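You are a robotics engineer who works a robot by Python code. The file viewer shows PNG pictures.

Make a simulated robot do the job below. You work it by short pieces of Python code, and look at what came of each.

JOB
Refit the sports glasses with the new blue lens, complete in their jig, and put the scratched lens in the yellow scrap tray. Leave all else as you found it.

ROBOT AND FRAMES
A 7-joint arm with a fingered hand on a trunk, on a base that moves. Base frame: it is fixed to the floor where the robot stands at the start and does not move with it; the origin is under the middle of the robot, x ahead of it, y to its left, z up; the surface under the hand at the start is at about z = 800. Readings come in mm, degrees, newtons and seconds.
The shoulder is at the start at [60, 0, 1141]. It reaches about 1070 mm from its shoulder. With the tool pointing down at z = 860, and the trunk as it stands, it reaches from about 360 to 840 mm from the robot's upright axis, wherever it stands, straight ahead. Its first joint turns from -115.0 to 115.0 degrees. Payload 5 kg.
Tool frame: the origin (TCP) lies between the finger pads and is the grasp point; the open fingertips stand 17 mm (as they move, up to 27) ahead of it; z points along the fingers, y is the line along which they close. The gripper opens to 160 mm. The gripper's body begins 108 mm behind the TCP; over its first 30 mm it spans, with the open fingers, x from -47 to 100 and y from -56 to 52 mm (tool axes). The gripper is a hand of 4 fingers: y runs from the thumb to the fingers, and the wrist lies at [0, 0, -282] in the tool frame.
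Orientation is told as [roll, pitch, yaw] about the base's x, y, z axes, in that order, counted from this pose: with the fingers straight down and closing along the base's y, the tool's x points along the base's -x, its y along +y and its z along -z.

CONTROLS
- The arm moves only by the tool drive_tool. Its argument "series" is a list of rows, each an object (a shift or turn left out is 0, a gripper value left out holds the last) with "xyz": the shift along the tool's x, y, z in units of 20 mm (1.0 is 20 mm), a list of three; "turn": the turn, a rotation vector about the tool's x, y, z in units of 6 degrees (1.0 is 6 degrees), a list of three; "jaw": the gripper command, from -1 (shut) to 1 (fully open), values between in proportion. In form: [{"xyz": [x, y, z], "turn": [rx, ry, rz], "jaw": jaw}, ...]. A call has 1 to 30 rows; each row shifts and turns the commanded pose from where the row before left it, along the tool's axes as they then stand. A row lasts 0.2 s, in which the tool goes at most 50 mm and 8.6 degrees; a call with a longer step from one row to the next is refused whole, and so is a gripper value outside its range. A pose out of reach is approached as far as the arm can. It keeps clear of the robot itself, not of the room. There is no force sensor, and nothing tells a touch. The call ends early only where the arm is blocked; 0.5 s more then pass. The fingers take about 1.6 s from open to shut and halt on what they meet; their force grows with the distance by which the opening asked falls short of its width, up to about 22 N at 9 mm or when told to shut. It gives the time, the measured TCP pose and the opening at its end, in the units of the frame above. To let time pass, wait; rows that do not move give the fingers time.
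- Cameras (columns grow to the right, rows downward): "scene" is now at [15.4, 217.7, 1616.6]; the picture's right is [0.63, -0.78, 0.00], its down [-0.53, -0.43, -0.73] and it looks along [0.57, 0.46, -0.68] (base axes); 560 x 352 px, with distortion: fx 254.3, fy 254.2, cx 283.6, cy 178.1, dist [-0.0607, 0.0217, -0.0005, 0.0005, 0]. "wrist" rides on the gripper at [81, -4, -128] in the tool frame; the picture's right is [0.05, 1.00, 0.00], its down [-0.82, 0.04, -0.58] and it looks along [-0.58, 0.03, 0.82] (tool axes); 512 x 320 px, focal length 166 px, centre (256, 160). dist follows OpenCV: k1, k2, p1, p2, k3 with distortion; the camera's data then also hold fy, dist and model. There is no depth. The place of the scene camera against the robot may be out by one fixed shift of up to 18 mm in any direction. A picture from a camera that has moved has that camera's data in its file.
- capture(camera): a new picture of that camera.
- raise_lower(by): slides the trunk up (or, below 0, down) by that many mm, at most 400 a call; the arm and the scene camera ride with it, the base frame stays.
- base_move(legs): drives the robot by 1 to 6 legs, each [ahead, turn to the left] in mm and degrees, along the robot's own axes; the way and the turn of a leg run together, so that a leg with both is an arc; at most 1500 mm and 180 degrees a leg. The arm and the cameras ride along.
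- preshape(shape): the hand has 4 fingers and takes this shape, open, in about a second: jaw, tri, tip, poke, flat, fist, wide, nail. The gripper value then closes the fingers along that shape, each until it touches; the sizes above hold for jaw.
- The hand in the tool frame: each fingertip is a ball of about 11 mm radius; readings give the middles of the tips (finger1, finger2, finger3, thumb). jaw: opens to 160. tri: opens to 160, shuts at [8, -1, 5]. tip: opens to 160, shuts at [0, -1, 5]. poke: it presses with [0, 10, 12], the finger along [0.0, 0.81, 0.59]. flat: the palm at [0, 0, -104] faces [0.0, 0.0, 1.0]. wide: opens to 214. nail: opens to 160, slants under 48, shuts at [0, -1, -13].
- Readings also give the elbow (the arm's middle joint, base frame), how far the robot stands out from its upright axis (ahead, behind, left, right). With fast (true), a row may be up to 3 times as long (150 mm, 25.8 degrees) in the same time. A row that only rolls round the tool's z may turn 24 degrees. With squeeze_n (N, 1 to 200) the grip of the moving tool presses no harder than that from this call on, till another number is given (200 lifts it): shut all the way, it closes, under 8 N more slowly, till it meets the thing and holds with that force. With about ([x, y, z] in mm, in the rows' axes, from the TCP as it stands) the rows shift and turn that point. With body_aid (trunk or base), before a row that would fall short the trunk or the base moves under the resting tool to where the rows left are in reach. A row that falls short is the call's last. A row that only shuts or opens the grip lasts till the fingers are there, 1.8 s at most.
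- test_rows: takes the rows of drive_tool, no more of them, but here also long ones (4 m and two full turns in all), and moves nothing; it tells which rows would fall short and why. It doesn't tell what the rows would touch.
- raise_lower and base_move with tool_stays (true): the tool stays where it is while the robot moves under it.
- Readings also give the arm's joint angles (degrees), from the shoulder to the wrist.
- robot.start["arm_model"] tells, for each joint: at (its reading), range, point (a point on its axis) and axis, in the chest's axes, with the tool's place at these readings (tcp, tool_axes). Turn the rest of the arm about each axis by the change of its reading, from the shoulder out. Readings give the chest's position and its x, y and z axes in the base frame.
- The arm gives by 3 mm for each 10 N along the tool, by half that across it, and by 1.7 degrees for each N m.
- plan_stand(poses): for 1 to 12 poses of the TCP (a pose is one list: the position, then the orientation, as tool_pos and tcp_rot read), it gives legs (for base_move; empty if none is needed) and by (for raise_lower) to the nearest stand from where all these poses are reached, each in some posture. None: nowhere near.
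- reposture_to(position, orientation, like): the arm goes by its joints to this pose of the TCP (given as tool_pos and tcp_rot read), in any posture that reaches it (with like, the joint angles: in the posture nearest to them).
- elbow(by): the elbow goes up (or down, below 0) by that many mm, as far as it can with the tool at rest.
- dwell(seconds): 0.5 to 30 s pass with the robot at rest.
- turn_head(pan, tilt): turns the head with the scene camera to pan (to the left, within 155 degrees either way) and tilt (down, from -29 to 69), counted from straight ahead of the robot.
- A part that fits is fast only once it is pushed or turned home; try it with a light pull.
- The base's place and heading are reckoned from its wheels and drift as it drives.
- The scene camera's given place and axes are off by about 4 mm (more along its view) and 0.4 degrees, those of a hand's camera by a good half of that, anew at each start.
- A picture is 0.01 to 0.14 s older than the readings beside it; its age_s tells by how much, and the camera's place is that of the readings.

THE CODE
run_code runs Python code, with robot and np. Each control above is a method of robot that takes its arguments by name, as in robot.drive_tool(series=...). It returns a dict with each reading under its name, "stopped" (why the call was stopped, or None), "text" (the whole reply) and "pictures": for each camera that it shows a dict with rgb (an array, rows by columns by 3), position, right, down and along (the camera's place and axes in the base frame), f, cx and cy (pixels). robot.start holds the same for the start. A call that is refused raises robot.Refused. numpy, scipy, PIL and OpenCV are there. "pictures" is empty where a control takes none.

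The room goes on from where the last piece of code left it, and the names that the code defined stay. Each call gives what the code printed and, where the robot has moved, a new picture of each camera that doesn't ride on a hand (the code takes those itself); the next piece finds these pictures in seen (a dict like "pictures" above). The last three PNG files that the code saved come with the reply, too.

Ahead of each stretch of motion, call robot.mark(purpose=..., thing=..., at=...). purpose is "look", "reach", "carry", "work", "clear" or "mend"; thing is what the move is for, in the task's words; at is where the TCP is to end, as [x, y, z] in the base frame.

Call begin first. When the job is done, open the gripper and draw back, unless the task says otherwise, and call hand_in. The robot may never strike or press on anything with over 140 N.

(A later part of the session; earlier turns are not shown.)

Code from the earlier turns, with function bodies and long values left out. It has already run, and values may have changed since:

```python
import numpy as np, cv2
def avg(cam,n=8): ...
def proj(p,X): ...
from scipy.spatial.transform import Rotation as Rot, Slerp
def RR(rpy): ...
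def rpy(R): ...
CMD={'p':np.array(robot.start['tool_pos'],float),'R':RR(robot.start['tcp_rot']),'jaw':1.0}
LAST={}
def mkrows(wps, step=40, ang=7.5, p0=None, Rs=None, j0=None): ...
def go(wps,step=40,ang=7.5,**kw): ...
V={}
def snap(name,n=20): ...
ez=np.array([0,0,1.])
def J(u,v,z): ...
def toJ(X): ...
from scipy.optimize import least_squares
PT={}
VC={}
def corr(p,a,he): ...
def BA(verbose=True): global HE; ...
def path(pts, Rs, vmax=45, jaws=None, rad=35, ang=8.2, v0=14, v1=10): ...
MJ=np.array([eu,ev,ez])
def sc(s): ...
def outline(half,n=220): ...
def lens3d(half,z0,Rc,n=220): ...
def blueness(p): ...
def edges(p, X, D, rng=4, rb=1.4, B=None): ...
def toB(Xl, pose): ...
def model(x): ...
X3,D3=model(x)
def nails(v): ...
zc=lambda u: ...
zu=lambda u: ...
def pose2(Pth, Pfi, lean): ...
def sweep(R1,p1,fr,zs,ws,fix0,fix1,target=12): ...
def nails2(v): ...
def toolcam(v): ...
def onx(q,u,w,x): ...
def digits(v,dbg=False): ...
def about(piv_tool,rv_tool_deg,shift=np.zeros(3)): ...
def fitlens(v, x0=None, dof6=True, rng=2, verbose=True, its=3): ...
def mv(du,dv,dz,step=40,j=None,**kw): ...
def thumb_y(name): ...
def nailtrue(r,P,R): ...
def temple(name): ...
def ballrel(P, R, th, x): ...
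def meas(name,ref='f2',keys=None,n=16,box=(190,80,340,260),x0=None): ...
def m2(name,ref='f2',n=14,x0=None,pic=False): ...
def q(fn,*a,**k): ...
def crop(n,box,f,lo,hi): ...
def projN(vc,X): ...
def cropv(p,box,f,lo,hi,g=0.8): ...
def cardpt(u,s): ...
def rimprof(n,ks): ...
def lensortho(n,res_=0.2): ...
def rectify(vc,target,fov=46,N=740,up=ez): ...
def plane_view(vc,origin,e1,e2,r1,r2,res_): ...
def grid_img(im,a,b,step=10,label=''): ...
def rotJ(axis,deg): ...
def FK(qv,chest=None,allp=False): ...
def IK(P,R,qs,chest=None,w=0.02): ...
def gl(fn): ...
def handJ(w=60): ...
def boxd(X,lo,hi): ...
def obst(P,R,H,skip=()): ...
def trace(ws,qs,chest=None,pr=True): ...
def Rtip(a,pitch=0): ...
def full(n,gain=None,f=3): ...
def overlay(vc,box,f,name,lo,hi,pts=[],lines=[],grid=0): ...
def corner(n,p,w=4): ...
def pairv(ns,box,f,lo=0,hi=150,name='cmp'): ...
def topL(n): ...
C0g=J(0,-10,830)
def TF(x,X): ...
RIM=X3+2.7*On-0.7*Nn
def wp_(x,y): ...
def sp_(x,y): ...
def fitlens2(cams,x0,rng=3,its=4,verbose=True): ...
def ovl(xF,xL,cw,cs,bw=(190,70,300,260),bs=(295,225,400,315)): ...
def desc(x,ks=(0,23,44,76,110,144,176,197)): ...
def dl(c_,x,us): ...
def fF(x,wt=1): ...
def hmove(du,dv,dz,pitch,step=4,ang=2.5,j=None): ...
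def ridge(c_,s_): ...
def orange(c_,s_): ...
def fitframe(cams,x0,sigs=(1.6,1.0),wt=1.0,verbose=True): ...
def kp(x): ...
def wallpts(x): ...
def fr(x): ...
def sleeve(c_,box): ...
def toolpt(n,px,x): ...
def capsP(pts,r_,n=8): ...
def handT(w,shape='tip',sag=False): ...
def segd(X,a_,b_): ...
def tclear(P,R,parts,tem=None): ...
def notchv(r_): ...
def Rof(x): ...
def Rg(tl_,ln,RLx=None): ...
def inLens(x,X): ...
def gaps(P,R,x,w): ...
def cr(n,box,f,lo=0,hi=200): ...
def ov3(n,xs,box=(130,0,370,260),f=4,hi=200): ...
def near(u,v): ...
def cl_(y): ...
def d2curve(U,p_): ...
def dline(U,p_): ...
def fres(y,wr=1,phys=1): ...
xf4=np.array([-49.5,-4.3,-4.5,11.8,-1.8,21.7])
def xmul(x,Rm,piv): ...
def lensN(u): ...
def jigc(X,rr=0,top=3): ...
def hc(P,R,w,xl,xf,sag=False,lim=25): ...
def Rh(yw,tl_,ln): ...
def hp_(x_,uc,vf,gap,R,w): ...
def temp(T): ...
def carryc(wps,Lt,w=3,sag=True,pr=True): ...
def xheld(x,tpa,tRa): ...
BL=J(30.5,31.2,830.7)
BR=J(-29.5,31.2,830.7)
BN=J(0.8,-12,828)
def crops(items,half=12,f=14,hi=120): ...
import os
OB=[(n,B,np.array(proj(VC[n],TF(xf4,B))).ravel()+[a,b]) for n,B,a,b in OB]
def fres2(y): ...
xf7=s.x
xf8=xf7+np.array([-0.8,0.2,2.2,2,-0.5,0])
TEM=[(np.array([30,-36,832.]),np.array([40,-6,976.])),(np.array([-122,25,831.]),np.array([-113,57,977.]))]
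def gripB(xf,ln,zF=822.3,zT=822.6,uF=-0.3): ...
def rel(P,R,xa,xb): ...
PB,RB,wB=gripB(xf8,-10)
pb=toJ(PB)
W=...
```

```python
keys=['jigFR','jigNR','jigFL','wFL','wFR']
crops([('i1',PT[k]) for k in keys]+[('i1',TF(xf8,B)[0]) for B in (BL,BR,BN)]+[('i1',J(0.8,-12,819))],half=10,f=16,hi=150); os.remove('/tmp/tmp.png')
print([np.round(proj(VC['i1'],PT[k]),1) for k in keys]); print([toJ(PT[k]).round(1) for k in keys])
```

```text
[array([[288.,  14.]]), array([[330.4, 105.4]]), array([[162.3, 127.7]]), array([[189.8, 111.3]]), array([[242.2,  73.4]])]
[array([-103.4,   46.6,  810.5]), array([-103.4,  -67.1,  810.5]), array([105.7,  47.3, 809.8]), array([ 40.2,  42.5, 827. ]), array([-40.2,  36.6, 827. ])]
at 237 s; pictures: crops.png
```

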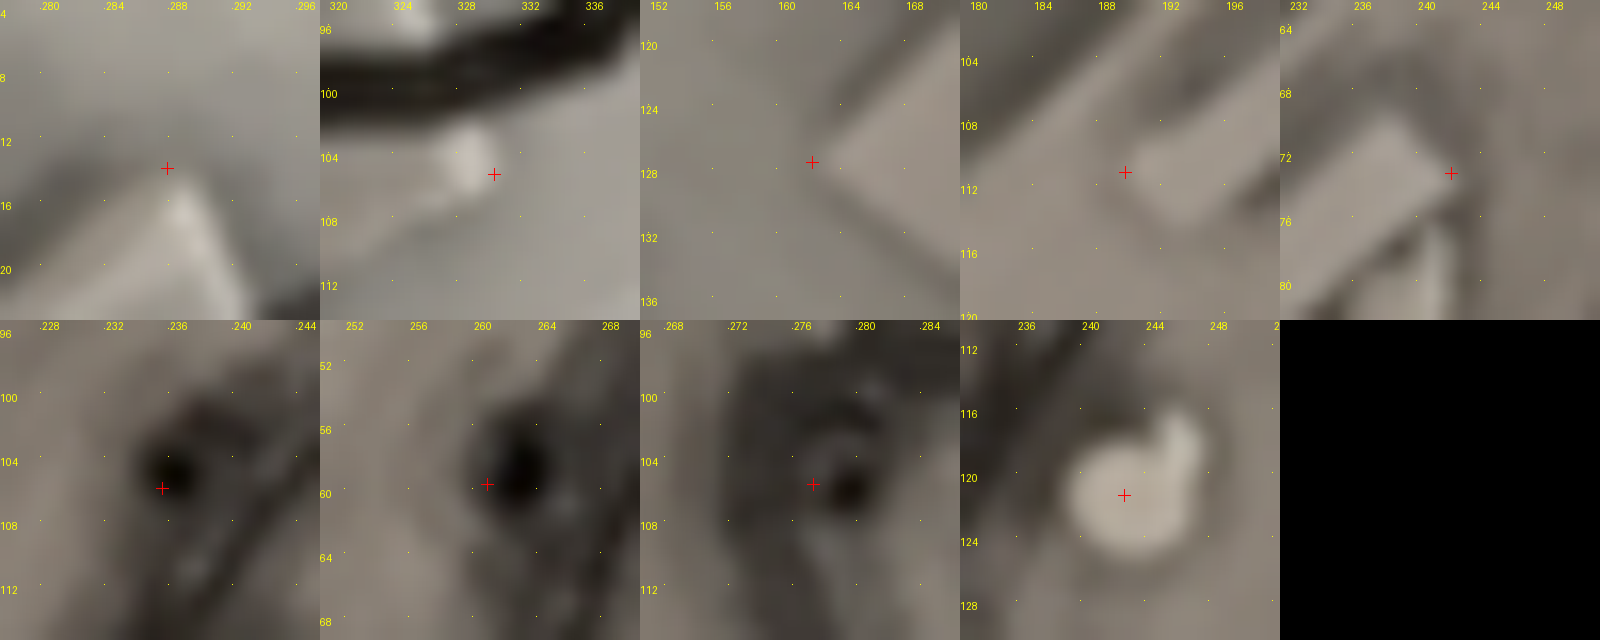

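```python
OB+=[('i1',B,np.array(proj(VC['i1'],TF(xf8,B))).ravel()+[a-0.3,b-0.1]) for B,a,b in ((BL,.55,-.75),(BR,2.1,-.75),(BN,2.2,.4))]
BT=[]
for B in (BL,BR,BN):
    o=[(n,p_) for n,B_,p_ in OB if B_ is B]
    s=least_squares(lambda X:np.concatenate([(np.array(proj(VC[n],X)).ravel()-p_)*({'h11':0.4,'i1':2}.get(n,1)) for n,p_ in o]),TF(xf4,B)[0]); print(toJ(s.x).round(1),toJ(TF(xf8,B)[0]).round(1),s.fun.round(1)); BT.append(s.x)
print([np.linalg.norm(BT[i]-BT[j]).round(1) for i,j in((0,1),(0,2),(1,2))],[np.linalg.norm(a-b).round(1) for a,b in((BL,BR),(BL,BN),(BR,BN))])
xf9=fitframe([VC['i1'],VC['h6'],VC['h7'],VC['h8']],xf8,sigs=(2.2,),wt=0.0); print([toJ(TF(xf9,B)[0]).round(1) for B in (BL,BR,BN)])
xn=fitlens2([sc(V['si1']),VC['i1']],np.array([212,105,0,0,0,0.]),rng=10,its=8)
overlay(VC['i1'],(0,60,200,200),6,'ov',0,200,[],[TF(xn,X3)])
```

```text
[ -7.3  11.  819.9] [ -6.5  10.6 818.8] [-1.3 -0.4 -0.5 -0.2  0.4 -1.4 -0.1  0.8 -0.1  1.3]
[-63.4  32.7 820.8] [-62.2  32.8 817.2] [-1.6 -0.6 -0.7 -0.5  0.3 -2.  -1.5  2.3]
[-51.6 -18.5 827.8] [-50.1 -18.  825.1] [ 0.8  0.7 -1.6  0.2 -0.2  0.1  1.1 -1.8 -0.8  0.7]
[np.float64(60.1), np.float64(53.8), np.float64(53.0)] [np.float64(60.0), np.float64(52.5), np.float64(52.8)]
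frame [-49.6  -6.1  -5.7  18.9  -2.1  21. ] score 123.2
[array([ -6.9,   9.6, 812.4]), array([-62.9,  31. , 811. ]), array([-49.8, -18.7, 823.1])]
lens [206.4 110.2  -9.3  -0.1   0.8   0. ] [220, 199] err 0.14
at 237 s; pictures: ov.png
```

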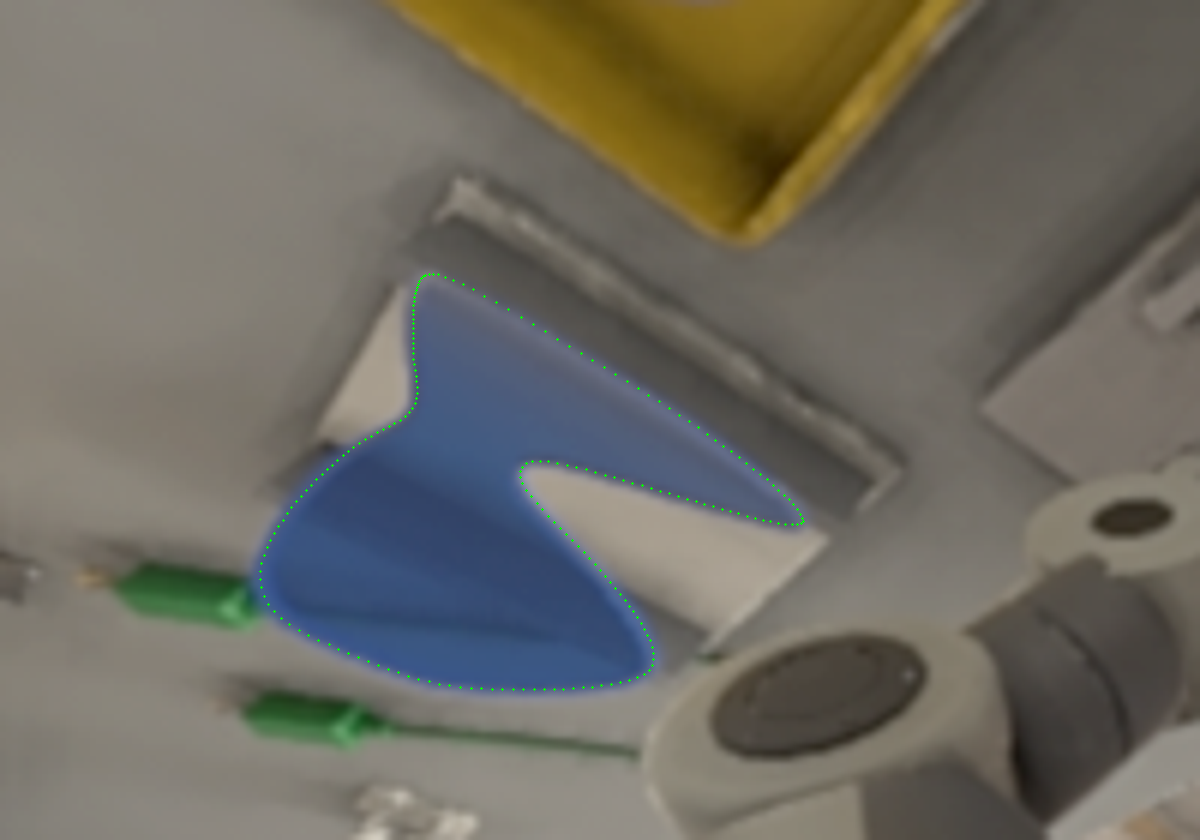

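```python
s=least_squares(lambda y:(TF(y,np.array([BL,BR,BN]))-np.array(BT)).ravel(),xf8); xfB=s.x; print(xfB.round(1),s.fun.round(1)); kp(xfB)
PB,RB,wB=gripB(xfB,-10,zF=823,zT=822.5); print(toJ(PB).round(1),rpy(RB),wB)
Pd=PB+RB@[0,1.5,0]
print(hc(Pd,RB,66,None,xfB))
go(path([Pd+[0,0,50],Pd+[0,0,9]-MJ.T@[0.8,1.0,0]],[(0.5,RB)],vmax=20,v0=10,v1=5))
snap('i2'); VC['i2']=corr(V['i2'],np.zeros(6),HE)
tp=np.array(LAST['tool_pos']);tR=RR(LAST['tcp_rot']); print(MJ@(tp-Pd))
overlay(VC['i2'],(170,30,370,240),5,'ov',0,170,[TF(xfB,B)[0] for B in (BL,BR,BN)]+[PT['wFR'],PT['wFL'],J(0.8,-12,819),PT['jigNR'],PT['jigFR']],[TF(xfB,RIM[::2])])
```

```text
[-50.9  -5.6  -0.8  13.   -3.2  21.5] [-0.3 -0.5  0.1  0.1 -0.1  0.   0.3  0.6 -0.1]
{'hingeL': [29, -37, 834], 'hingeR': [-123, 24, 836], 'bossL': [-9, 9, 812], 'bossR': [-64, 31, 812], 'nose': [-52, -20, 820], 'dip': [-40, 11, 814], 'topL': [43, -6, 977], 'pinch': [-116, 43, 923], 'lobeL': [-25, -74, 839], 'lobeR': [-110, -40, 840]}
[-27.9  -5.4 827.8] [  1.55358343  -9.9998095  151.5207455 ] 57.42004099451708
{'cam': (None, 92, 14, 97), 'rod': (None, 111, 21, 118), 'body': (None, 81, 19, 80), 'thumb': (None, 5, 45, -2), 'f2': (None, 0, 59, 2), 'f1': (None, 5, 29, 29)}
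t 238.6 pos [425.0, 310.8, 836.5] rot [1.3, -10.1, 151.9] w 66.3 stop None | cmd [426.1 312.3 836.9] [  1.6 -10.  151.5]
  tips [[29.8, 124.6, -15.2], [1.0, 44.4, 6.9], [-30.1, 121.0, -13.2], [-0.5, -45.8, 3.9]] q [-55.8, 39.7, -24.6, 111.2, 22.4, 50.9, 111.5] chest [-0.6, -0.2, 1141.4]
std 3.5534734871341653
i2 cam [518.  270.6 946.5] in tool [  80.1   -5.5 -126.2]
[-2.07107247 -2.38441596  8.61352769]
at 239 s; pictures: scene, ov.png
```

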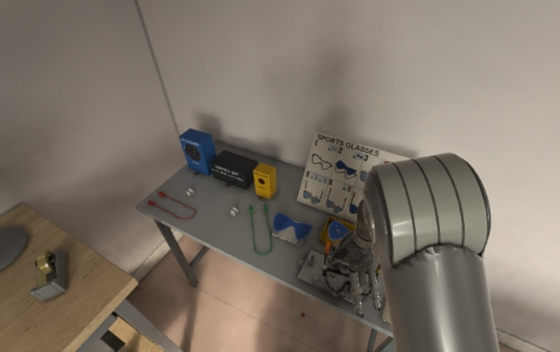

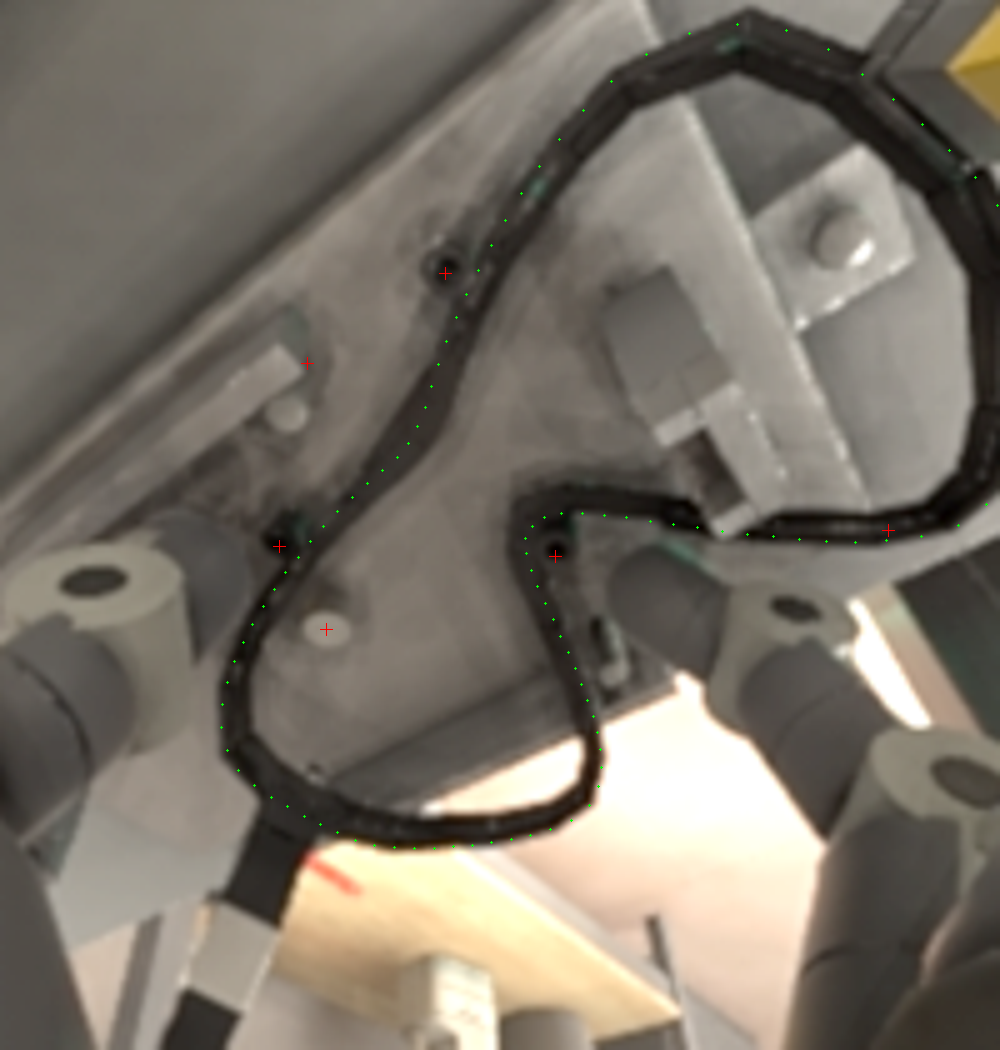

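```python
Pd=PB+RB@[0.6,2.6,0]
print(hc(Pd,RB,66,None,xfB))
go([(Pd+MJ.T@[0.8,0.8,4.5],RB,None),(Pd+MJ.T@[0.8,0.8,0.2],RB,None)],step=3)
snap('i3'); VC['i3']=corr(V['i3'],np.zeros(6),HE)
tp=np.array(LAST['tool_pos']);tR=RR(LAST['tcp_rot']); tips=np.array(LAST['fingertips']); print(RB.T@(tp-PB), MJ@(tp-PB))
op=np.array([tp+tR@tips[1],tp+tR@tips[3]]); print(toJ(op).round(1),inLens(xfB,op))
overlay(VC['i3'],(190,90,330,200),8,'ov',0,150,[TF(xfB,B)[0] for B in (BL,BN)]+[PT['wFR'],J(0.8,-12,819)]+list(op),[TF(xfB,RIM[::2])])
```

```text
{'cam': (None, 92, 13, 97), 'rod': (None, 110, 20, 118), 'body': (None, 81, 20, 80), 'thumb': (None, 4, 45, -1), 'f2': (None, -1, 58, 2), 'f1': (None, 6, 29, 29)}
t 239.5 pos [426.5, 314.6, 831.0] rot [0.6, -9.9, 152.1] w 65.7 stop None | cmd [427.5 313.  828. ] [  1.6 -10.  151.5]
  tips [[29.8, 124.6, -15.2], [0.4, 44.0, 5.4], [-30.1, 121.0, -13.2], [-0.2, -44.3, 3.3]] q [-55.3, 40.3, -24.0, 110.9, 23.5, 49.8, 111.0] chest [-1.2, -0.6, 1141.6]
std 3.6815782827873447
i3 cam [518.7 272.  941.6] in tool [  80.9   -4.2 -126.4]
[-1.48873334  0.64675977 -2.92326574] [ 0.18889439 -1.09515976  3.15357762]
[[-61.3 -35.1 826.1]
 [  6.7  21.2 827.3]] [[ -2.4 -30.7 821.9]
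 [ 39.9  44.3 841.4]]
at 240 s; pictures: scene, ov.png
```

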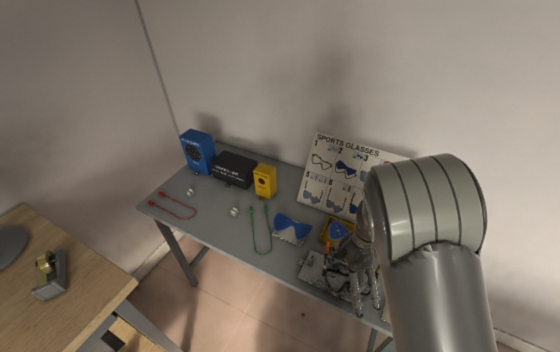

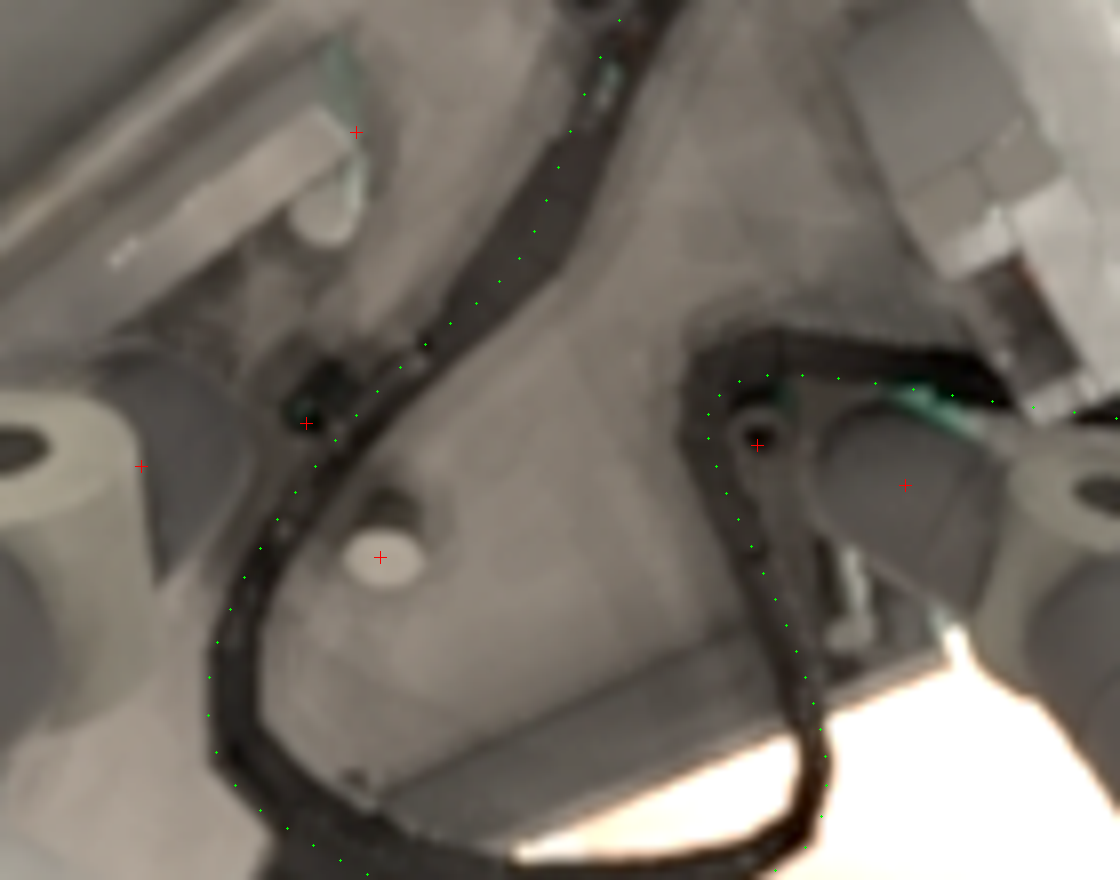

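```python
Tn=J(7.6,17.2,822.6); Pd2=Tn-RB@[0,-45.8,3.9]
op2=np.array([Pd2+RB@[0.5,44.2,6.5],Tn]); print(toJ(Pd2).round(1),toJ(CMD['p']).round(1),toJ(op2).round(1),inLens(xfB,op2),hc(Pd2,RB,66,None,xfB))
go([(CMD['p']+[0,0,3.5],RB,None),(Pd2+[0,0,3.5],RB,None),(Pd2+MJ.T@[0,0,-0.5],RB,None)],step=3.6)
snap('i4'); VC['i4']=corr(V['i4'],np.zeros(6),HE)
tp=np.array(LAST['tool_pos']);tR=RR(LAST['tcp_rot']); tips=np.array(LAST['fingertips']); print(MJ@(tp-Pd2))
op=np.array([tp+tR@tips[1],tp+tR@tips[3]]); print(toJ(op).round(1),inLens(xfB,op))
overlay(VC['i4'],(190,90,330,200),8,'ov',0,150,[TF(xfB,B)[0] for B in (BL,BN)]+[PT['wFR'],J(0.8,-12,819)]+list(op),[TF(xfB,RIM[::2]),[op[0]+(op[1]-op[0])*t for t in np.linspace(0,1,40)]])
```

```text
[-27.7 -11.8 827.7] [-29.5  -5.8 828. ] [[-61.2 -40.9 822.4]
 [  7.6  17.2 822.6]] [[ -0.2 -35.  817.1]
 [ 42.3  42.1 836.1]] {'cam': (None, 91, 12, 95), 'rod': (None, 109, 19, 115), 'body': (None, 81, 16, 79), 'thumb': (None, 0, 39, 0), 'f2': (None, 5, 64, 0), 'f1': (None, 7, 34, 30)}
t 240.7 pos [421.2, 314.7, 831.9] rot [0.6, -10.0, 151.8] w 66.3 stop None | cmd [421.3 313.5 827.2] [  1.6 -10.  151.5]
  tips [[29.8, 124.6, -15.2], [0.4, 44.0, 5.4], [-30.1, 121.0, -13.2], [-0.2, -44.3, 3.3]] q [-55.8, 40.0, -24.0, 111.6, 23.9, 49.3, 111.4] chest [-1.1, -0.6, 1141.6]
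std 3.1729508507993396
i4 cam [514.7 273.1 943.6] in tool [  81.1   -6.2 -127.8]
[1.17085641 0.09783892 4.23780165]
[[-59.9 -40.5 827. ]
 [  7.8  16.2 828.2]] [[  0.8 -35.2 821.8]
 [ 42.8  40.  841.4]]
at 241 s; pictures: scene, ov.png
```

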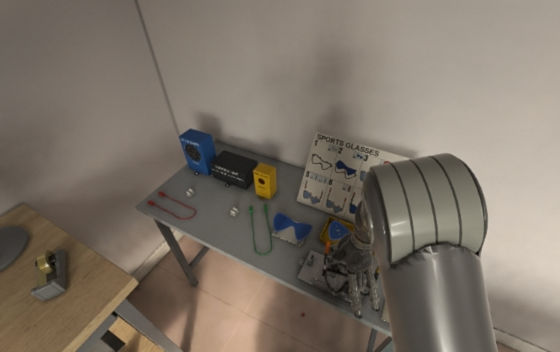

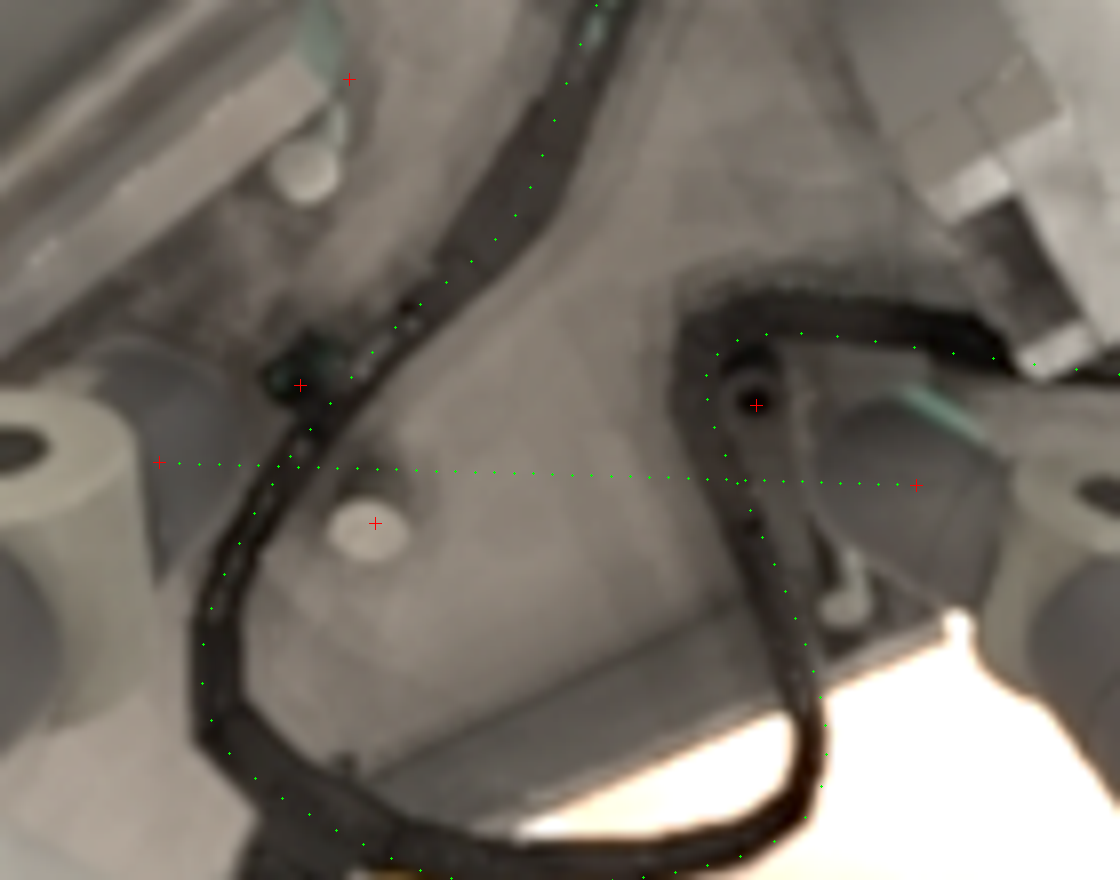

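```python
Rc_=rotJ(ez,-1.3)@RB
print(inLens(xfB,np.array([tp+Rc_@[0,44,5.4],tp+RB@[0,44,5.4]])))
Pc_=CMD['p'].copy(); Pc_[2]=830.0; Pc_=Pc_+Rc_@[1.0,-2.2,0]*[1,1,0]
go([(CMD['p']*[1,1,0]+[0,0,830.5],RB,None),(Pc_,Rc_,59/80-1),(Pc_,Rc_,53/80-1),(Pc_,Rc_,47/80-1),(Pc_,Rc_,47/80-1)],step=5)
snap('i5'); VC['i5']=corr(V['i5'],np.zeros(6),HE)
tp=np.array(LAST['tool_pos']);tR=RR(LAST['tcp_rot']); tips=np.array(LAST['fingertips'])
op=np.array([tp+tR@tips[1],tp+tR@tips[3]]); print(toJ(op).round(1),inLens(xfB,op))
overlay(VC['i5'],(190,90,330,200),8,'ov',0,150,[TF(xfB,B)[0] for B in (BL,BN)]+[PT['wFR'],J(0.8,-12,819)]+list(op),[TF(xfB,RIM[::2]),[op[0]+(op[1]-op[0])*t for t in np.linspace(0,1,40)]])
```

```text
[[  2.1 -36.1 822.4]
 [  1.2 -35.7 822.5]]
t 242.7 pos [424.0, 316.0, 832.5] rot [1.0, -10.1, 150.6] w 51.5 stop None | cmd [423.3 315.  830. ] [  1.6 -10.  150.2]
  tips [[29.6, 118.3, -9.0], [0.7, 35.2, 5.0], [-29.8, 116.0, -6.5], [-0.5, -38.7, 4.3]] q [-56.0, 40.3, -24.4, 111.0, 23.6, 50.3, 112.6] chest [-0.8, -0.3, 1141.4]
std 3.1815849911849075
i5 cam [516.3 273.2 944.6] in tool [  80.2   -5.8 -128.3]
[[-52.3 -32.1 828.1]
 [  4.   15.8 827.7]] [[  4.8 -25.2 825.3]
 [ 39.4  38.4 840.4]]
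at 243 s; pictures: scene, ov.png
```

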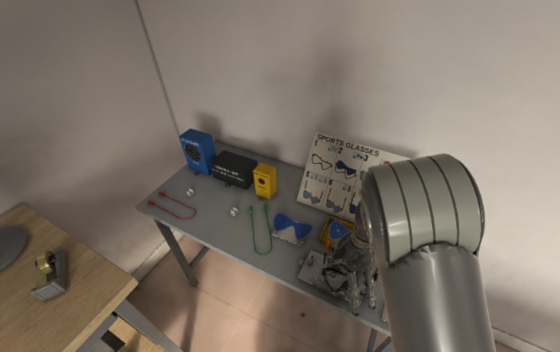

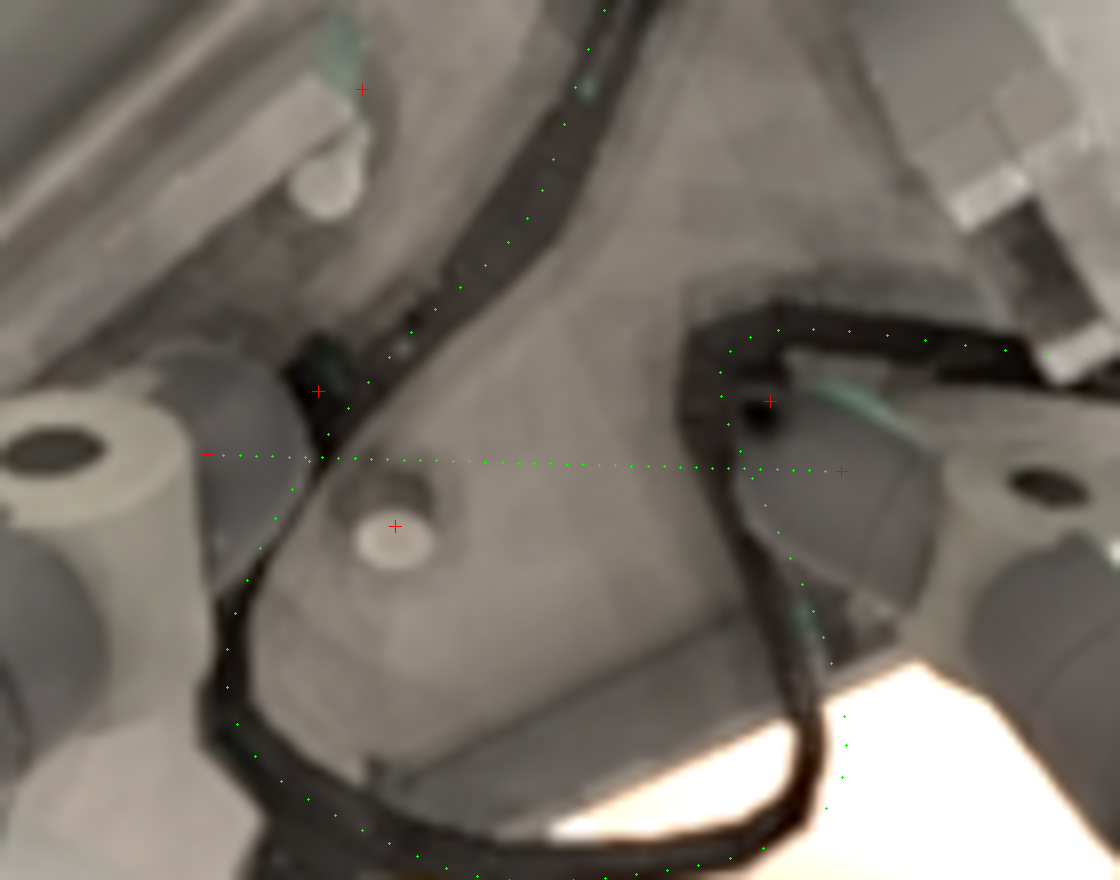

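```python
robot.mark(purpose='mend',thing='frame back into its jig',at=J(18,7,840).round().tolist())
go([(CMD['p']+[0,0,4],None,None),(CMD['p']+[0,0,10],None,None)],step=3)
snap('i6'); VC['i6']=corr(V['i6'],np.zeros(6),HE); V['si6']=avg('scene',10)
xi5=fitframe([VC['i5']],xfB,sigs=(2.6,),wt=0.0); xi4=fitframe([VC['i4']],xfB,sigs=(2.6,),wt=0.0); xi6=fitframe([VC['i6']],xfB+[0,0,8,0,0,0],sigs=(2.6,),wt=0.0)
pairv(['i5','i6'],(170,30,370,250),4)
```

```text
t 244.0 pos [423.6, 315.9, 840.3] rot [1.3, -10.1, 150.5] w 42.4 stop None | cmd [423.3 315.  840. ] [  1.6 -10.  150.2]
  tips [[29.6, 104.8, -0.8], [-0.1, 28.5, 4.9], [-30.5, 107.6, -1.3], [-0.2, -33.3, 4.2]] q [-56.5, 39.4, -25.0, 111.0, 22.4, 51.5, 113.0] chest [-0.7, -0.2, 1141.4]
std 2.991745744542134
i6 cam [516.5 271.7 951.5] in tool [  81.5   -4.4 -127.6]
std 0.7290867934559234
frame [-50.   -8.   -2.9  13.1   0.2  16.9] score 39.7
frame [-51.8  -7.3  -3.8  12.7   0.3  18.9] score 41.5
frame [-46.1  -2.7   3.   18.3  -0.7  15.5] score 41.4
at 244 s; pictures: scene, cmp.png
```

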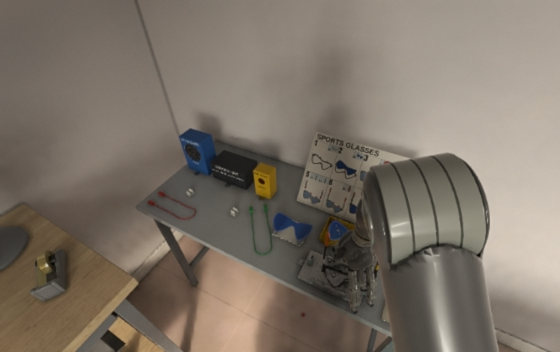

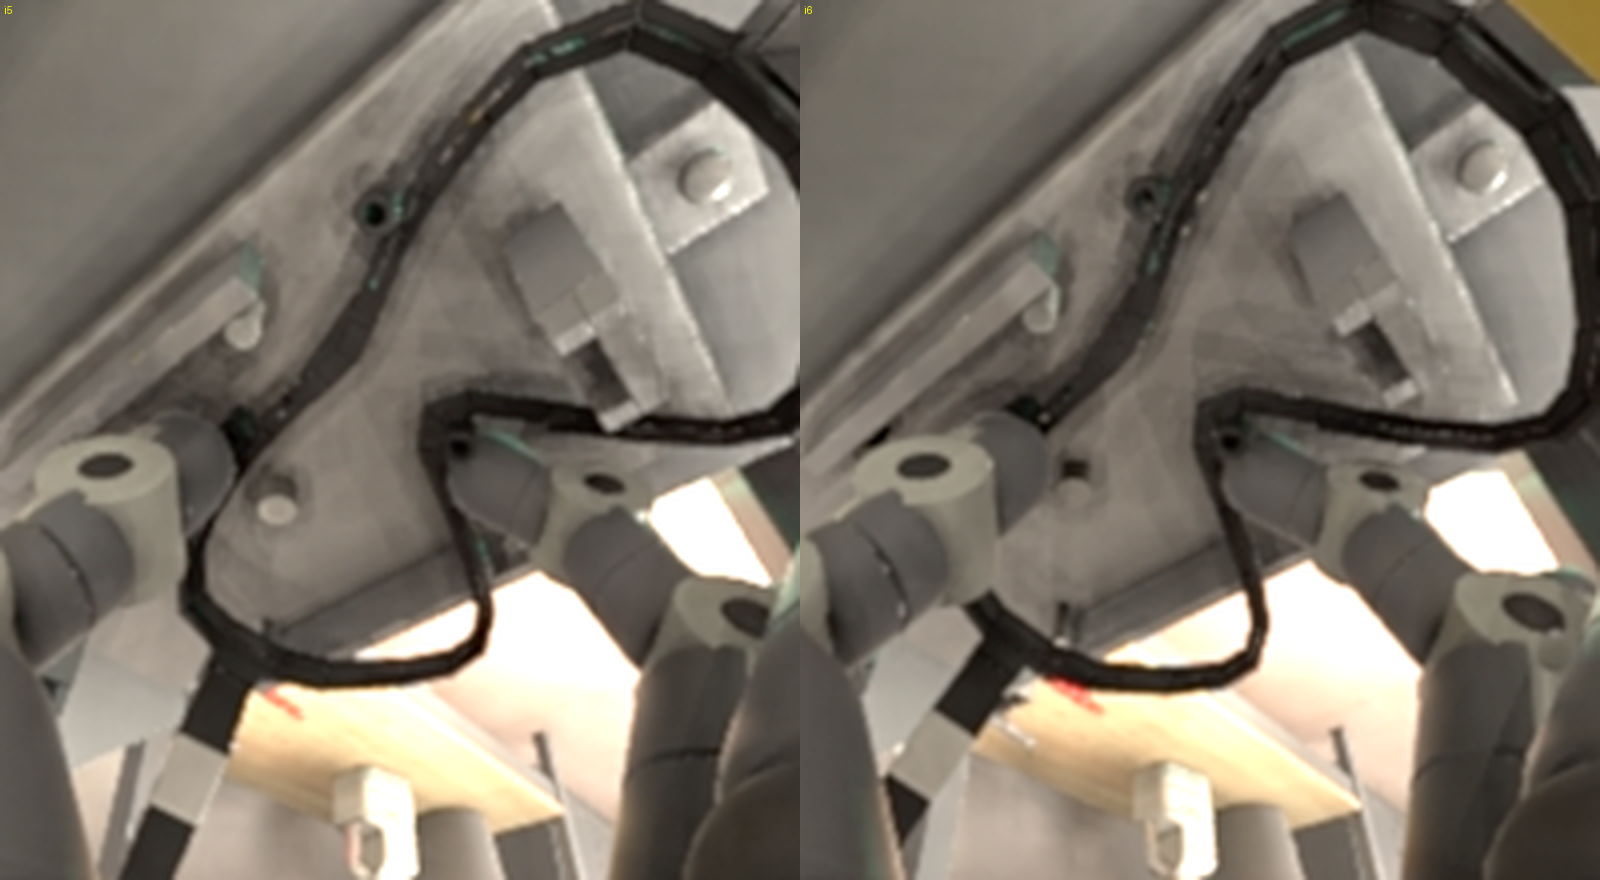

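```python
p_=CMD['p'].copy(); Rc_=CMD['R']
go([(p_+Rc_@[0,-1.5,0]+[0,0,-3],None,52/80-1),(p_+Rc_@[0,-2,0]+[0,0,-5.5],None,57/80-1),(p_+Rc_@[0,-2,0]+[0,0,-6.5],None,63/80-1),(p_+Rc_@[0,-2,0]+[0,0,-6.5],None,68/80-1),(p_+Rc_@[0,-2,0]+[0,0,-6.5],None,68/80-1)],step=5)
snap('i7'); VC['i7']=corr(V['i7'],np.zeros(6),HE); V['si7']=avg('scene',10)
xi7=fitframe([VC['i7']],xfB,sigs=(2.6,),wt=0.0)
overlay(VC['i7'],(0,0,512,320),3,'ov',0,170,[TF(xfB,B)[0] for B in (BL,BR,BN)]+[PT['wFR'],J(0.8,-12,819)],[TF(xfB,RIM[::2])]+temp(TEM))
```

```text
t 245.9 pos [425.5, 317.0, 833.9] rot [1.3, -10.2, 150.7] w 68.9 stop None | cmd [424.3 316.7 833.4] [  1.6 -10.  150.2]
  tips [[30.1, 121.9, -12.2], [-0.3, 45.6, 7.5], [-30.2, 123.7, -14.1], [-0.7, -46.9, 4.2]] q [-56.1, 40.3, -24.5, 110.7, 23.2, 50.8, 112.6] chest [-0.8, -0.2, 1141.4]
std 3.376465866145539
i7 cam [516.6 273.2 943.7] in tool [  79.8   -3.5 -126. ]
std 0.7281807631546311
frame [-45.7  -6.3  -4.9   8.   -2.1  19.2] score 43.4
at 246 s; pictures: scene, ov.png
```

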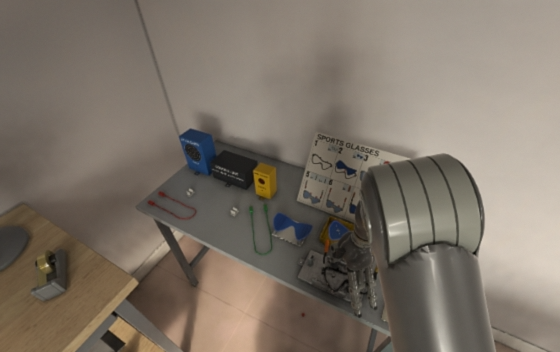

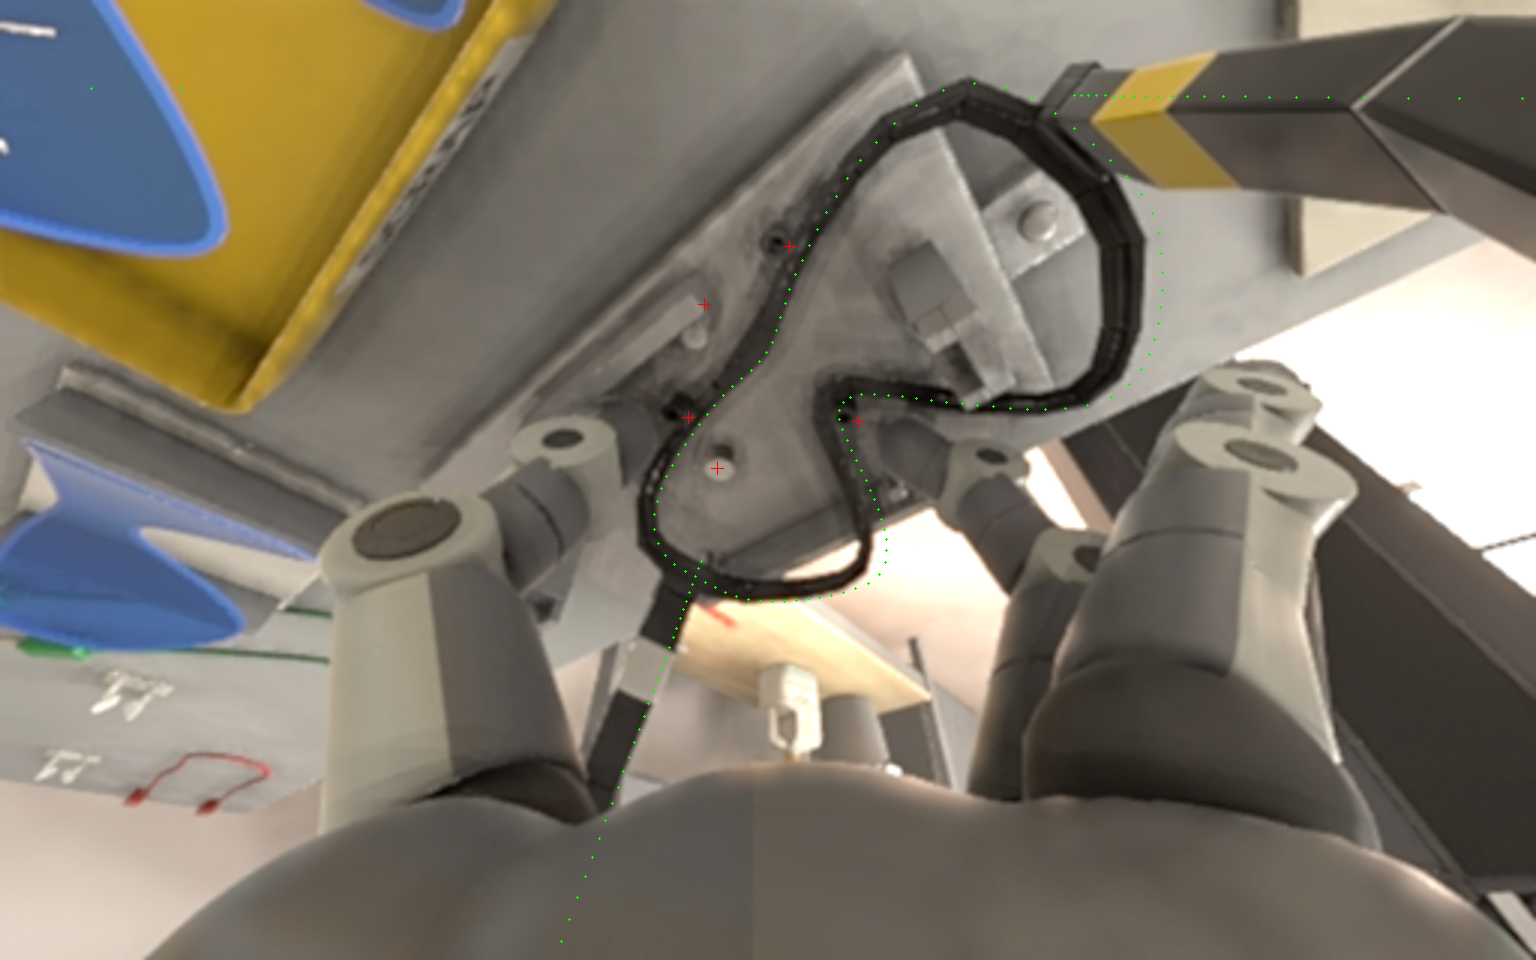

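```python
obs7={'BL':(676,412),'BR':(775,241),'BN':(845,417)}
U7=np.array(list(obs7.values()))/3-1/3
s=least_squares(lambda y:np.r_[(proj(VC['i7'],TF(y,np.array([BL,BR,BN])))-U7).ravel(),(y-xfB)[2:5]*1.5],xfB); xfC=s.x; print(xfC.round(1),s.fun.round(1)); kp(xfC)
def TEMof(x): return [(toJ(TF(x,J(82,-2,838))[0]),toJ(TF(x,J(82,-2,982))[0])),(toJ(TF(x,J(-82,-2,838))[0]),toJ(TF(x,J(-82,-2,982))[0])+[2,6,1])]
TEM=TEMof(xfC); print(np.round(TEM))
def nailpts(w):
    o={}
    for k,c,r_,sl_,sg in (('thumb',np.array([0,-13-w/2,4.2]),12.3,62,-1),('f2',np.array([0,11+w/2,6.0]),11,41,1)):
        a=np.radians(sl_); n=np.array([0,sg*np.sin(a),np.cos(a)]); t=np.array([0,-sg*np.cos(a),np.sin(a)])
        o[k]=np.array([c+n*r_+t*l+[x_,0,0] for l in np.linspace(0,11.5,6) for x_ in(-4.5,0,4.5)])
    return o
def gripG(Fw,Tw,ln):
    D=np.linalg.norm(Tw-Fw); w=D-24; y=(Fw-Tw)/D
    z=-ez-(-ez@y)*y; z/=np.linalg.norm(z); R=np.stack([np.cross(y,z),y,z],1)
    R=R@Rot.from_rotvec([0,np.radians(ln),0]).as_matrix()@Rot.from_rotvec([-1.7/D,0,0]).as_matrix()
    return Fw-R@[0,11+w/2,6],R,w
Fw=TF(xfC,J(-41,39,833))[0]; Fw[2]=822.8; Tw=TF(xfC,J(-1.2,-28.3,825))[0]; Tw[2]=827.3
print(toJ(Fw),toJ(Tw),inLens(xfC,np.array([Fw,Tw])), 'rim top',toJ(TF(xfC,J(-41,27,zc(41)+2.5))[0]))
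for ln in (0,-5,-10,-15):
    P_,R_,w=gripG(Fw,Tw,ln); print(ln,toJ(P_).round(1),rpy(R_).round(),round(w,1),hc(P_,R_,w+10,None,xfC))
    print('    nails',{k:(jigc(P_+N@R_.T,0,1),toJ(P_+N[-2]@R_.T).round()) for k,N in nailpts(w).items()})
    print('    desc',[min(tclear(P_+[0,0,h],R_,handT(w+10)).items(),key=lambda a:a[1]) for h in (20,40,70,100,130)])
    P2_,R2_=rel(P_,R_,xfC,np.array([0,0,5,0,0,0.])); print('    seat',toJ(P2_).round(1),rpy(R2_).round(),{k:jigc(P2_+H[:,:3]@R2_.T,H[:,3],1) for k,H in handT(w).items() if k in('thumb','f2')},{k:(jigc(P2_+N@R2_.T,0,1),toJ(P2_+N[-2]@R2_.T).round()) for k,N in nailpts(w).items()})
overlay(VC['i7'],(190,10,400,210),5,'ov',0,150,[TF(xfC,B)[0] for B in (BL,BR,BN)]+[J(u_,47,810) for u_ in(-100,-80,-60,-40)],[TF(xfC,RIM[::2])]+temp(TEM))
```

```text
[-48.6  -2.3  -0.9  13.   -3.3  20.9] [-0.2  0.3  0.  -0.3  0.2  0.3 -0.2  0.  -0.1]
{'hingeL': [31, -33, 834], 'hingeR': [-122, 26, 837], 'bossL': [-7, 12, 811], 'bossR': [-63, 34, 812], 'nose': [-50, -17, 820], 'dip': [-38, 14, 814], 'topL': [46, -2, 977], 'pinch': [-114, 45, 923], 'lobeL': [-22, -71, 838], 'lobeR': [-108, -38, 840]}
[[[  31.  -33.  834.]
  [  45.   -3.  974.]]

 [[-122.   26.  836.]
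  [-106.   62.  977.]]]
[-69.57050398  47.59529376 822.8       ] [-56.59722448 -29.59447323 827.3       ] [[-41.   38.7 834.5]
 [ -1.2 -28.  823.9]] rim top [-73.72651838  36.71404765 824.19498944]
0 [-63.3  10.2 830.2] [ -2.   0. -88.] 54.4 {'cam': (None, 111, 14, 110), 'body': (None, 87, -2, 92), 'thumb': (None, 2, 66, 0), 'f2': (None, 1, 20, 2), 'f3': (None, 47, -9, 30)}
    nails {'thumb': ({'plate': 1.7}, array([-56., -36., 812.])), 'f2': ({'plate': 0.0}, array([-69.,  46., 807.]))}
    desc [('f3', -10.9), ('f3', -12.5), ('f3', -11.8), ('f3', 3.8), ('f2', 14.3)]
    seat [-21.8   5.1 839.4] [   9.    7. -108.] {'thumb': {'plN': 2.6}, 'f2': {'fw': 0.0}} {'thumb': ({'plate': 2.0}, array([  2., -30., 813.])), 'f2': ({'fw': 0.0}, array([-40.,  41., 824.]))}
-5 [-62.8  10.2 830.1] [ -2.  -5. -87.] 54.4 {'cam': (None, 103, 13, 98), 'rod': (None, 121, 22, 120), 'body': (None, 92, 6, 94), 'thumb': (None, 2, 65, 0), 'f2': (None, 1, 30, 2), 'f3': (None, 49, 1, 32)}
    nails {'thumb': ({'plate': 1.3}, array([-57., -36., 812.])), 'f2': ({'plate': 0.0}, array([-71.,  45., 807.]))}
    desc [('f3', -2.0), ('f3', -4.3), ('f3', -4.9), ('f3', 6.5), ('f2', 16.3)]
    seat [-21.4   5.3 839.4] [   9.    3. -109.] {'thumb': {'plN': 2.6}, 'f2': {'fw': 0.0}} {'thumb': ({'plate': 2.2}, array([  1., -30., 812.])), 'f2': ({'fw': 0.2}, array([-41.,  40., 824.]))}
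-10 [-62.4  10.3 830.1] [ -2. -10. -87.] 54.4 {'cam': (None, 96, 14, 86), 'rod': (None, 114, 20, 108), 'body': (None, 87, 14, 96), 'thumb': (None, 2, 59, 0), 'f2': (None, 1, 40, 2), 'f1': (None, 73, 70, 24), 'f3': (None, 51, 10, 35)}
    nails {'thumb': ({'plate': 1.1}, array([-58., -36., 812.])), 'f2': ({'plate': 0.0}, array([-72.,  45., 807.]))}
    desc [('f3', 7.1), ('f3', 4.0), ('f3', 1.8), ('f3', 10.3), ('f2', 18.1)]
    seat [-21.    5.6 839.4] [   9.   -2. -109.] {'thumb': {'plN': 2.6}, 'f2': {'fw': 0.0}} {'thumb': ({'plate': 2.2}, array([ -0., -31., 812.])), 'f2': ({'fw': 0.0}, array([-42.,  39., 824.]))}
-15 [-62.   10.4 830. ] [ -2. -15. -87.] 54.4 {'cam': (None, 89, 15, 73), 'rod': (None, 107, 20, 96), 'body': (None, 80, 10, 93), 'thumb': (None, 1, 48, 0), 'f2': (None, 1, 41, 2), 'f1': (None, 73, 70, 21), 'f3': (None, 53, 20, 37)}
    nails {'thumb': ({'plate': 1.1}, array([-60., -36., 812.])), 'f2': ({'plate': 0.0}, array([-73.,  45., 808.]))}
    desc [('cam', 11.6), ('cam', 10.9), ('f3', 8.7), ('f3', 14.5), ('f2', 19.6)]
    seat [-20.6   5.8 839.4] [   9.   -7. -110.] {'thumb': {'plN': 2.6}, 'f2': {'fw': 0.0}} {'thumb': ({'plate': 2.0}, array([ -1., -32., 813.])), 'f2': ({'fw': 0.0}, array([-43.,  38., 824.]))}
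at 246 s; pictures: ov.png
```

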